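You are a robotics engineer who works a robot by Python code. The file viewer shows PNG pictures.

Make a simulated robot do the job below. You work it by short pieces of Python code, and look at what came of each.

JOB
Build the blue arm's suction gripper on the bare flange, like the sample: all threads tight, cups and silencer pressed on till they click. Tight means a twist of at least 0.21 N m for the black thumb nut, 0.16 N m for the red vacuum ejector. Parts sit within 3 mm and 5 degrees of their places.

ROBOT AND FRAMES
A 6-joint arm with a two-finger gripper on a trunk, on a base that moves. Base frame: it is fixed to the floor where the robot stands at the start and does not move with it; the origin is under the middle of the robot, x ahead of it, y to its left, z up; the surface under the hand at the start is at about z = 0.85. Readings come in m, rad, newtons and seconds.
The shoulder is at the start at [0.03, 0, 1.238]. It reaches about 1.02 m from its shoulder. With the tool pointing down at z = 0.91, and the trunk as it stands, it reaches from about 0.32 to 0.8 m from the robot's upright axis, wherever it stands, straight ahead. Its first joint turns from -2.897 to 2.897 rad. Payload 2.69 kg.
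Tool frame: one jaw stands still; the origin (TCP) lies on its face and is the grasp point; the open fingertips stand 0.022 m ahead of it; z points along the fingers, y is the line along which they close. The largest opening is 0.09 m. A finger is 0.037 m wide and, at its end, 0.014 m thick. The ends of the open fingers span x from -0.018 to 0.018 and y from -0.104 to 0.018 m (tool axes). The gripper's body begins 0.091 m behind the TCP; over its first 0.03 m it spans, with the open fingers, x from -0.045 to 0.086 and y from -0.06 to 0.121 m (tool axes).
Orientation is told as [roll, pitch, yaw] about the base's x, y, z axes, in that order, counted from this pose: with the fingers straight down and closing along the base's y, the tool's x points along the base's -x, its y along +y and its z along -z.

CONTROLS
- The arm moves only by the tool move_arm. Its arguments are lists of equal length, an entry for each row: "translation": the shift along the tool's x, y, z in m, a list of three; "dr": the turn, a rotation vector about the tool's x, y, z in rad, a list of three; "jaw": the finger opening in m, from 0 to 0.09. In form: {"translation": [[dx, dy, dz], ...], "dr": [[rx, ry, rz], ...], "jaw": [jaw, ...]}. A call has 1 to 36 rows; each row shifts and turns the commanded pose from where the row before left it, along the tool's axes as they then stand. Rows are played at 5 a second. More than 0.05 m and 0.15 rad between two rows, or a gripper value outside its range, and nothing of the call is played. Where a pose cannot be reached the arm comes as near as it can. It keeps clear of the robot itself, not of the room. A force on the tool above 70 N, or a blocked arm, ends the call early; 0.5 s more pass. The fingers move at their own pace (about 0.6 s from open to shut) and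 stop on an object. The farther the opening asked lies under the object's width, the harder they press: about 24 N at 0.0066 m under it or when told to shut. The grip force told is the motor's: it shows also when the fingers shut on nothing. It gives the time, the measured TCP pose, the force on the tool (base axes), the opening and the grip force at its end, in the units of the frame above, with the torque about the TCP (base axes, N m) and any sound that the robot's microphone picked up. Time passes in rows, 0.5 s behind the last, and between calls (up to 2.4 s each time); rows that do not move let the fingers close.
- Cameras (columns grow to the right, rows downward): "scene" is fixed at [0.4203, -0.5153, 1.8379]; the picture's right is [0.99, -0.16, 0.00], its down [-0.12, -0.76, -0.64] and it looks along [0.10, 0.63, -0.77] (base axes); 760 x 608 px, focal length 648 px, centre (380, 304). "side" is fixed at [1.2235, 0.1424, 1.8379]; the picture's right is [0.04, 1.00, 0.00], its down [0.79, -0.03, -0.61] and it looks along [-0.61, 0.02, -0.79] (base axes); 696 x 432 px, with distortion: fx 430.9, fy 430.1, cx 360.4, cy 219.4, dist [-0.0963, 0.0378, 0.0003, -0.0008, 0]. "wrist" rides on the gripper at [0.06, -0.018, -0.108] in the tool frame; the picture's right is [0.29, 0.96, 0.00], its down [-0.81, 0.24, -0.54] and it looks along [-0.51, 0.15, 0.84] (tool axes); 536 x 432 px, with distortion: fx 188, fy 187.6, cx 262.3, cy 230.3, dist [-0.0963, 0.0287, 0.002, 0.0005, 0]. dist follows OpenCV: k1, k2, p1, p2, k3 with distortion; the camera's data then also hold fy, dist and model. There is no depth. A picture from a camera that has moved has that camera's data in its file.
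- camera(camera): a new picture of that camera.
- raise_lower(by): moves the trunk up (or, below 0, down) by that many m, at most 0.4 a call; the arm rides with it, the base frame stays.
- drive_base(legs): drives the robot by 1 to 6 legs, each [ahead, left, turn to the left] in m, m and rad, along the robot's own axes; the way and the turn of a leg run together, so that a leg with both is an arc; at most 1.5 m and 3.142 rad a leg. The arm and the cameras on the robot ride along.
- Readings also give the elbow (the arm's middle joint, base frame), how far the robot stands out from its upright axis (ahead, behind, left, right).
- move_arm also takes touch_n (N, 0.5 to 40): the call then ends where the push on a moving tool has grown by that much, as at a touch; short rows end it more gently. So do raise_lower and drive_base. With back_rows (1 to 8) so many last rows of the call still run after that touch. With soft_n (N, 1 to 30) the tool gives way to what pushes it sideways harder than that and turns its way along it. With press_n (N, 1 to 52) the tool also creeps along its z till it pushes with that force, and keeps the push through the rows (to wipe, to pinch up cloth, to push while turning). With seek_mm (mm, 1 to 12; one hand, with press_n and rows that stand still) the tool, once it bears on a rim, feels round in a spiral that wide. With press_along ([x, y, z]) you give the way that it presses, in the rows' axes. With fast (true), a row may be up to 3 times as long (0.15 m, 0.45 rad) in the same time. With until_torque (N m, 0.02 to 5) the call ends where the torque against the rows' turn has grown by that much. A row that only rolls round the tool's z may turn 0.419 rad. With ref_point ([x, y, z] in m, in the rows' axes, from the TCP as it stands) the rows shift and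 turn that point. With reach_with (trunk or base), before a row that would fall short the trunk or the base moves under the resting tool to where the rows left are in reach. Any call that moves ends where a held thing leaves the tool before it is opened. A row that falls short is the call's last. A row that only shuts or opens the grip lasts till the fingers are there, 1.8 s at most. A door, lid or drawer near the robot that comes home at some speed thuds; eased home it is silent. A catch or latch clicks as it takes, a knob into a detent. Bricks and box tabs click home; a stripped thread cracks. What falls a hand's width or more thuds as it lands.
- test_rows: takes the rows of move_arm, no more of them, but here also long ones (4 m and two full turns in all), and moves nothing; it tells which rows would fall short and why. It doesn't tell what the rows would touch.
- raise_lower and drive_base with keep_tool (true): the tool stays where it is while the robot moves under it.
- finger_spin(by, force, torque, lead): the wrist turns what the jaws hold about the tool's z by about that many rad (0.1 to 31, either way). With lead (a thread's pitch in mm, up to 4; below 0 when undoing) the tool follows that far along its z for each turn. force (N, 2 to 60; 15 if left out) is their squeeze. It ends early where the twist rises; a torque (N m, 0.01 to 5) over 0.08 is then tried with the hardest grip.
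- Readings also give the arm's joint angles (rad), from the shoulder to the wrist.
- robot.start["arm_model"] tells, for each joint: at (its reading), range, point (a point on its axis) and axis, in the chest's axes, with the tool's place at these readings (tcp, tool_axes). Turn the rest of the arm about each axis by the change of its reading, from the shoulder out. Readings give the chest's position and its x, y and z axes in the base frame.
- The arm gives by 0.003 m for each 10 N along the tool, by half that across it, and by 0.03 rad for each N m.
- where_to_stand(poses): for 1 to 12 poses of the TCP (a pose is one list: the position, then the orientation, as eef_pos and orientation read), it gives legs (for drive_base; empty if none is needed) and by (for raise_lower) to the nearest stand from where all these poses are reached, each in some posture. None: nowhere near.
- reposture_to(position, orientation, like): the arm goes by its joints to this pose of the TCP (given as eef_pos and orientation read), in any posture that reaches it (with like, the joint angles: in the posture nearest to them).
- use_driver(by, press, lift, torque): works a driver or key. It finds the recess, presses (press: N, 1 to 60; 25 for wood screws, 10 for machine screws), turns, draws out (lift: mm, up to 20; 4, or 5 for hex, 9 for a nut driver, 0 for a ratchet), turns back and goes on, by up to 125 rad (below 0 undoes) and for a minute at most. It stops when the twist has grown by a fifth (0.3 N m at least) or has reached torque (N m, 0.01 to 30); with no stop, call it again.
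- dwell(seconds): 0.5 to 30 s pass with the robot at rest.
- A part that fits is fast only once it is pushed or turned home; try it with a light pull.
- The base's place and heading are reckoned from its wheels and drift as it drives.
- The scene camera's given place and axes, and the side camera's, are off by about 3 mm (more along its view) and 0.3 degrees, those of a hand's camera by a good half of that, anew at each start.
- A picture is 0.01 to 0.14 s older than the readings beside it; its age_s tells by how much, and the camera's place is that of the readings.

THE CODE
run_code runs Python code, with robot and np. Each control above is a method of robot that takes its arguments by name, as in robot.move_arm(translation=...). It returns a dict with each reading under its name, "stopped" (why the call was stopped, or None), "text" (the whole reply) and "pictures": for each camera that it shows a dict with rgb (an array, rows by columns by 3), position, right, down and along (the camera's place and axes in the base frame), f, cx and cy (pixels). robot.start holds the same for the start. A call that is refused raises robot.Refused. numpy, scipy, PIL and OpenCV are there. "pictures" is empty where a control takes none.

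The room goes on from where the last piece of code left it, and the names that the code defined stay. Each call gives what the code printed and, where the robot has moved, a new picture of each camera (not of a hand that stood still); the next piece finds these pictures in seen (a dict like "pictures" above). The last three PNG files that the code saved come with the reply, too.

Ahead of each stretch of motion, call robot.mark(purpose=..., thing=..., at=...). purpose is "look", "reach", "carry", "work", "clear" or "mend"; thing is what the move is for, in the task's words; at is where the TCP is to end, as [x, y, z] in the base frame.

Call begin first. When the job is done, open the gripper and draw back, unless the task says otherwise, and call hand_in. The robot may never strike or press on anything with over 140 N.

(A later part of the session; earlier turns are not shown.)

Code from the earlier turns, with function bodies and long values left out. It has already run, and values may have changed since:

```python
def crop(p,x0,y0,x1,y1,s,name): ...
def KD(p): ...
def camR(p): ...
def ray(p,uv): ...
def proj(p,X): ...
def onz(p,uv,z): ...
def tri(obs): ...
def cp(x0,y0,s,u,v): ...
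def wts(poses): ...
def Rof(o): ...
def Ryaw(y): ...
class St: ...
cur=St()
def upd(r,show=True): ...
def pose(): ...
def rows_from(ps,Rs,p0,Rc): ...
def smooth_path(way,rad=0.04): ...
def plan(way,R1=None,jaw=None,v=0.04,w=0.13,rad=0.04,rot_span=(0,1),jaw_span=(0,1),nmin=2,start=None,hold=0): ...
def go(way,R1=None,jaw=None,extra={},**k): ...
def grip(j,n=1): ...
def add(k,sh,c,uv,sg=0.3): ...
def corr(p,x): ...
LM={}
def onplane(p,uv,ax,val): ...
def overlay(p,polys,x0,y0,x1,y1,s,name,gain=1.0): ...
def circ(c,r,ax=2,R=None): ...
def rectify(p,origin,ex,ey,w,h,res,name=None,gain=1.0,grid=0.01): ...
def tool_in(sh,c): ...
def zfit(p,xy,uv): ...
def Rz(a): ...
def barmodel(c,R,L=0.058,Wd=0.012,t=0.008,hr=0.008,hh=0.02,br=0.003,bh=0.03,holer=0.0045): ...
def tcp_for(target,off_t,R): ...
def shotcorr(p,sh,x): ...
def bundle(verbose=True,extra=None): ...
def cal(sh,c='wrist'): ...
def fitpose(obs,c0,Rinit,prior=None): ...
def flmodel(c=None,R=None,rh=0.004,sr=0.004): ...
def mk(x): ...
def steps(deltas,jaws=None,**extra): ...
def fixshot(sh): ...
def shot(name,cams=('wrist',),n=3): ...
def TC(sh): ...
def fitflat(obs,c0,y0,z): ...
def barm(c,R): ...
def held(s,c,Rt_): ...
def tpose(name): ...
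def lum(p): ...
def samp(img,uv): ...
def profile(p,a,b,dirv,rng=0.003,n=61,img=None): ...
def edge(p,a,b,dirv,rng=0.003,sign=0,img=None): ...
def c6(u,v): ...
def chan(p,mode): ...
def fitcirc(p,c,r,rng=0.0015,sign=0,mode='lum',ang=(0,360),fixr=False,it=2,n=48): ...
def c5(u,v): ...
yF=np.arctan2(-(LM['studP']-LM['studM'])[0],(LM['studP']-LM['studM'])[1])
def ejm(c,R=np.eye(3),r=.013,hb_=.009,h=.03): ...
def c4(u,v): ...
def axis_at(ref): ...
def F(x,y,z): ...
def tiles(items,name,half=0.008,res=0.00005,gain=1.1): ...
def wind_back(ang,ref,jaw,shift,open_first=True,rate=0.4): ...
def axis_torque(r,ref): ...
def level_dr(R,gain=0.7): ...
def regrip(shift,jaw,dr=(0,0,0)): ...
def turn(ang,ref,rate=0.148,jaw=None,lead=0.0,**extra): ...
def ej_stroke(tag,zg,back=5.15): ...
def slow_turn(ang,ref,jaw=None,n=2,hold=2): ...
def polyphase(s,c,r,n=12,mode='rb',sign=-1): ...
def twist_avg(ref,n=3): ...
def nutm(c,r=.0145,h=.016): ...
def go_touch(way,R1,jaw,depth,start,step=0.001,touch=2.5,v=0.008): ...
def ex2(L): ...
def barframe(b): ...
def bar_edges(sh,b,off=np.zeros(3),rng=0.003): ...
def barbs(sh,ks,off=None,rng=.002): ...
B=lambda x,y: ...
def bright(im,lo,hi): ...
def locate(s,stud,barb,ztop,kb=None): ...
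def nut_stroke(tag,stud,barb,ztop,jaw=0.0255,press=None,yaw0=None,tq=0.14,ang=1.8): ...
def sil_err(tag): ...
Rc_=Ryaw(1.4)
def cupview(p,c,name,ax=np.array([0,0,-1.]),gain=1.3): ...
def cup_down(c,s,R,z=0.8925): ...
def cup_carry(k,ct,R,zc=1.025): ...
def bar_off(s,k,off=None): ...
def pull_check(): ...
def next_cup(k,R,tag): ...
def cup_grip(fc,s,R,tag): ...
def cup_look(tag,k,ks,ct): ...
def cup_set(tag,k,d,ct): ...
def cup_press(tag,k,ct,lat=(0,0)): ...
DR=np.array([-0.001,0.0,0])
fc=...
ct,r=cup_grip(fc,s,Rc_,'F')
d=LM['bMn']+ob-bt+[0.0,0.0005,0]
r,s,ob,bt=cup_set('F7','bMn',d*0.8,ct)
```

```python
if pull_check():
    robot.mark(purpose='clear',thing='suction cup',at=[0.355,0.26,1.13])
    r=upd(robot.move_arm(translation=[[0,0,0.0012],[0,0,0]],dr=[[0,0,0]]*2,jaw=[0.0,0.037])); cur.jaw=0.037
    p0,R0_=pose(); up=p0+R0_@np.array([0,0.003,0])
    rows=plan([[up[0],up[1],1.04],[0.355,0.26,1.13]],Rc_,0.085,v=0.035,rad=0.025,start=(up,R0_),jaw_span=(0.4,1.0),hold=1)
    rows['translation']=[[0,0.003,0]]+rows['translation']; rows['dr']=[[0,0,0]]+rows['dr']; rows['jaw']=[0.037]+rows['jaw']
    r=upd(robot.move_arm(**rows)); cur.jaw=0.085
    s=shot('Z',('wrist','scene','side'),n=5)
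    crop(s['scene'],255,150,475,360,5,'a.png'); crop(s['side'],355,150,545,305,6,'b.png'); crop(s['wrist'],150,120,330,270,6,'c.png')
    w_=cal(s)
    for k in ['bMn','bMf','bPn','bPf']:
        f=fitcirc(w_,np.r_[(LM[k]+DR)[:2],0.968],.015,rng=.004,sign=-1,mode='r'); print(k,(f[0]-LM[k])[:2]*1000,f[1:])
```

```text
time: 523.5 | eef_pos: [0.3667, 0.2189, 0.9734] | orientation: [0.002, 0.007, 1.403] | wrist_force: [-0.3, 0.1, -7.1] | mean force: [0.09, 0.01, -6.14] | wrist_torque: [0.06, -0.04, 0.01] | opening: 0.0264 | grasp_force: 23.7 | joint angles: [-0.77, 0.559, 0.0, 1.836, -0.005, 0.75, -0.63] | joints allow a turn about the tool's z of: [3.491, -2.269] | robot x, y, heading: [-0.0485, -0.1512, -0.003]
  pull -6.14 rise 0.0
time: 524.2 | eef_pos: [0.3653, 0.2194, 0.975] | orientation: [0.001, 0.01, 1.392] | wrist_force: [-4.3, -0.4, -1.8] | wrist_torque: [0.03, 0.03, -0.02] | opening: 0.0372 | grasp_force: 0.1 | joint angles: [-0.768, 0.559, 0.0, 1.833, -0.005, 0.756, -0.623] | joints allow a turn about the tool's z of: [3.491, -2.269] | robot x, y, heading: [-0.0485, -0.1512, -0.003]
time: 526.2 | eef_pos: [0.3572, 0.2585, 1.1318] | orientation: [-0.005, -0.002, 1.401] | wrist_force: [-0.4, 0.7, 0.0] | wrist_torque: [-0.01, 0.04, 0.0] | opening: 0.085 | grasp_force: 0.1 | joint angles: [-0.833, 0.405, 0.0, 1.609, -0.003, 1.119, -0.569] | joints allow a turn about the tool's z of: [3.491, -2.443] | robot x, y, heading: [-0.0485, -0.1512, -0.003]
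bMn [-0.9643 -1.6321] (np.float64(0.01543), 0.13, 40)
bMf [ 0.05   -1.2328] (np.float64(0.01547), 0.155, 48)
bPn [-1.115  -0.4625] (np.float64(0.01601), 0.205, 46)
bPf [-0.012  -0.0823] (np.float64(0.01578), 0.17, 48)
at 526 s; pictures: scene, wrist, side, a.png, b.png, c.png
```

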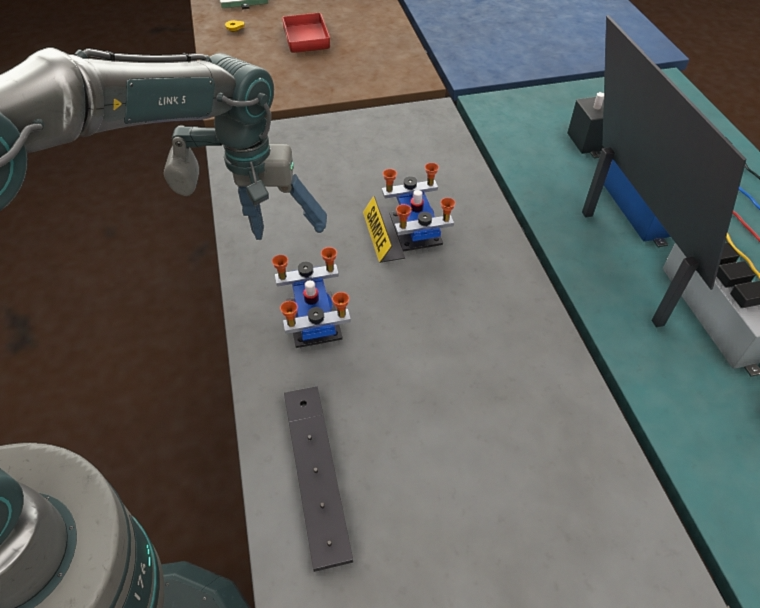

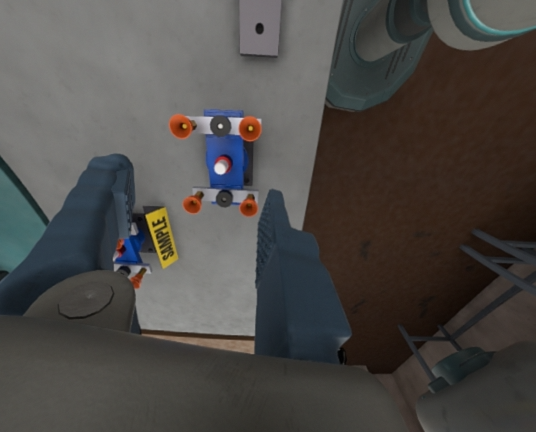

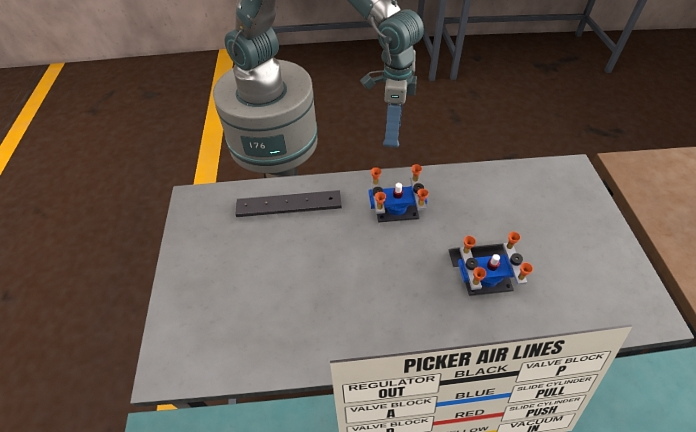

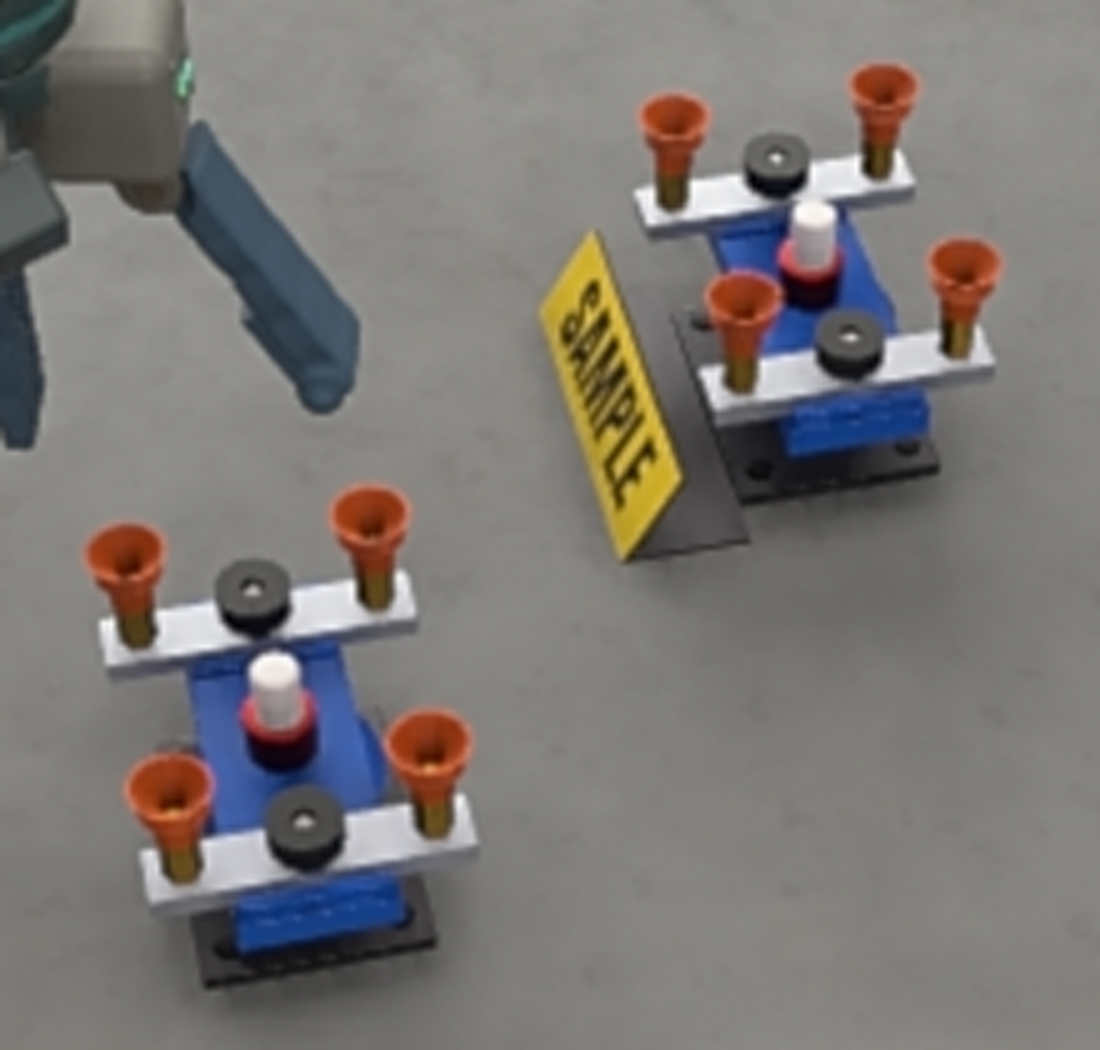

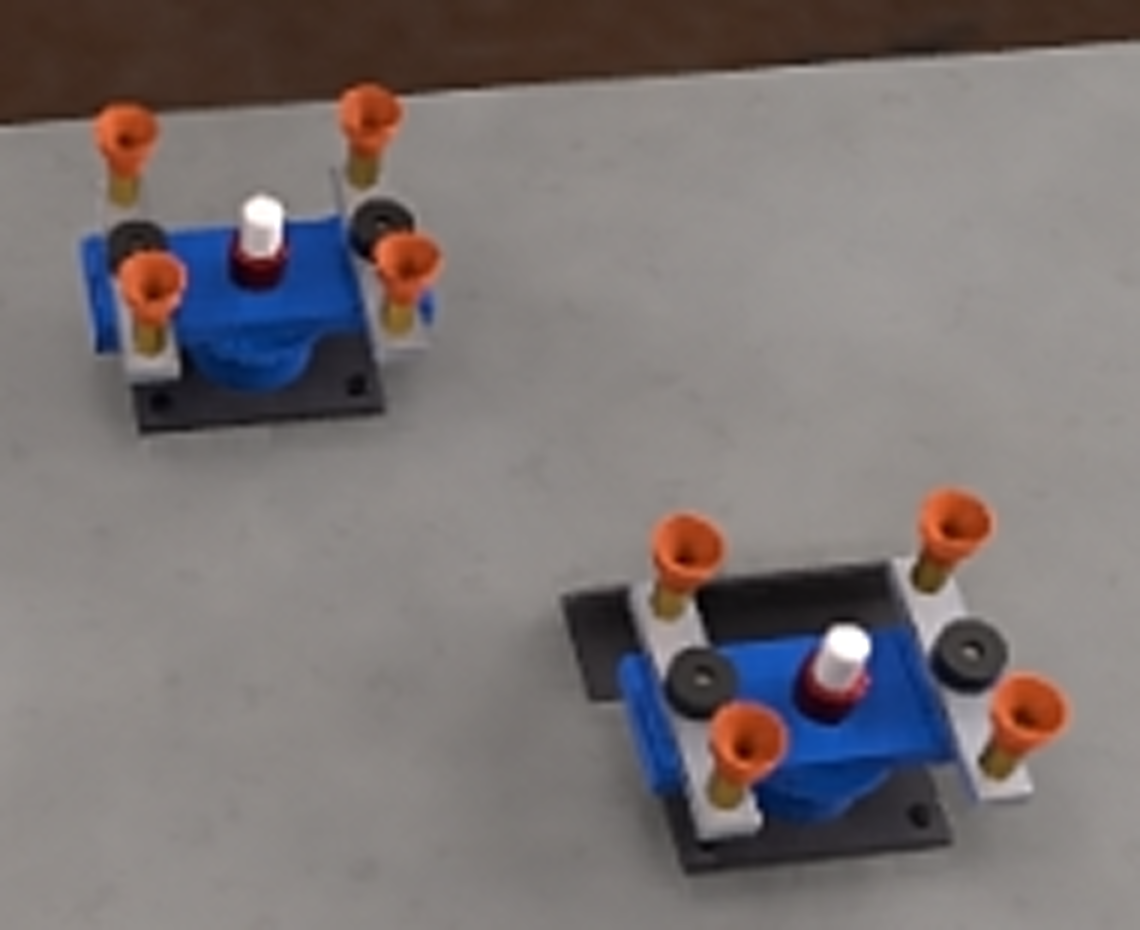

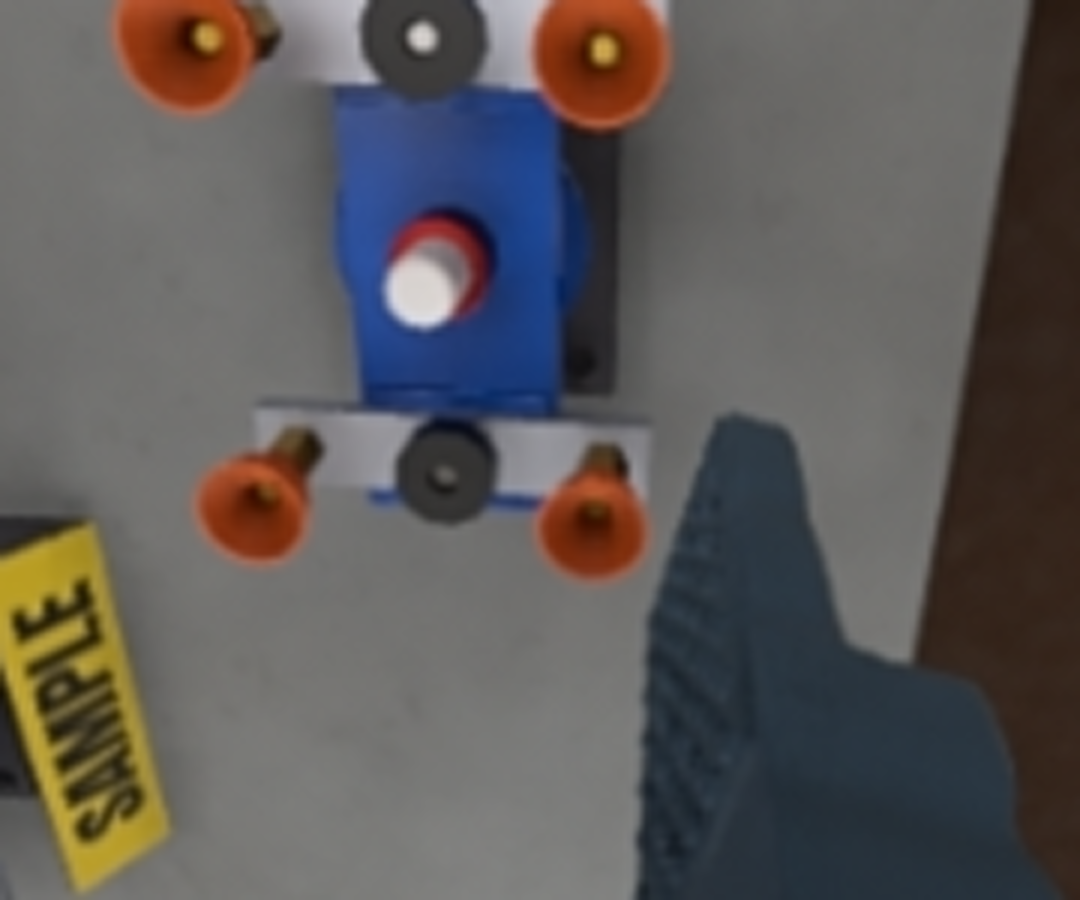

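```python
sc,sd=cal(s,'scene'),cal(s,'side')
def tri2(c,r,mode,sign):
    c=np.array(c,float); A=np.zeros((3,3)); bb=np.zeros(3)
    for p in (sc,sd):
        f=fitcirc(p,c,r,rng=.003,sign=sign,mode=mode,fixr=True,it=3)
        o,d=ray(p,proj(p,f[0])[0]); d=d/np.linalg.norm(d); M=np.eye(3)-np.outer(d,d); A+=M; bb+=M@o
    return np.linalg.solve(A,bb)
P={}
for k in ['bMn','bMf','bPn','bPf']: P[k]=tri2(np.r_[LM[k][:2],0.968],.015,'r',-1); print('cup',k,P[k],(P[k]-LM[k])[:2]*1000)
for k in ['scup1','scup2','scup3','scup4']: print(k,tri2(LM[k],.015,'r',-1))
print('sil',tri2(np.r_[LM['ejb'][:2],0.9535],.009,'lum',-1),'sample',tri2(LM['ssil'],.009,'lum',-1))
for k,k2 in [('studM','snutM'),('studP','snutP')]: print(k,tri2(np.r_[LM[k][:2],0.939],.0143,'lum',1),'sample',tri2(np.r_[LM[k2][:2],0.939],.0143,'lum',1))
for b_ in 'MP':
    v=P['b%sf'%b_]-P['b%sn'%b_]; print('bar',b_,np.degrees(np.arctan2(v[1],v[0])-yF).round(2))
```

```text
cup bMn [0.3824 0.216  0.9699] [ 0.651 -1.422]
cup bMf [0.472  0.2231 0.9686] [-0.6754 -0.5793]
cup bPn [0.3734 0.3344 0.9669] [-0.0553  1.9733]
cup bPf [0.4642 0.3377 0.9675] [-0.2847  0.2238]
scup1 [0.618  0.5516 0.9666]
scup2 [0.7088 0.5588 0.9651]
scup3 [0.6266 0.4354 0.9683]
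scup4 [0.7185 0.4407 0.9688]
sil [0.4225 0.2779 0.9544] sample [0.6674 0.4956 0.9544]
studM [0.425  0.2182 0.9339] sample [0.67   0.4371 0.9334]
studP [0.4181 0.3351 0.9402] sample [0.6631 0.5534 0.9396]
bar M 0.26
bar P -2.23
at 526 s; pictures: none, as the robot has not moved
```

Request:
hand_in()

```text
Handed in.
```

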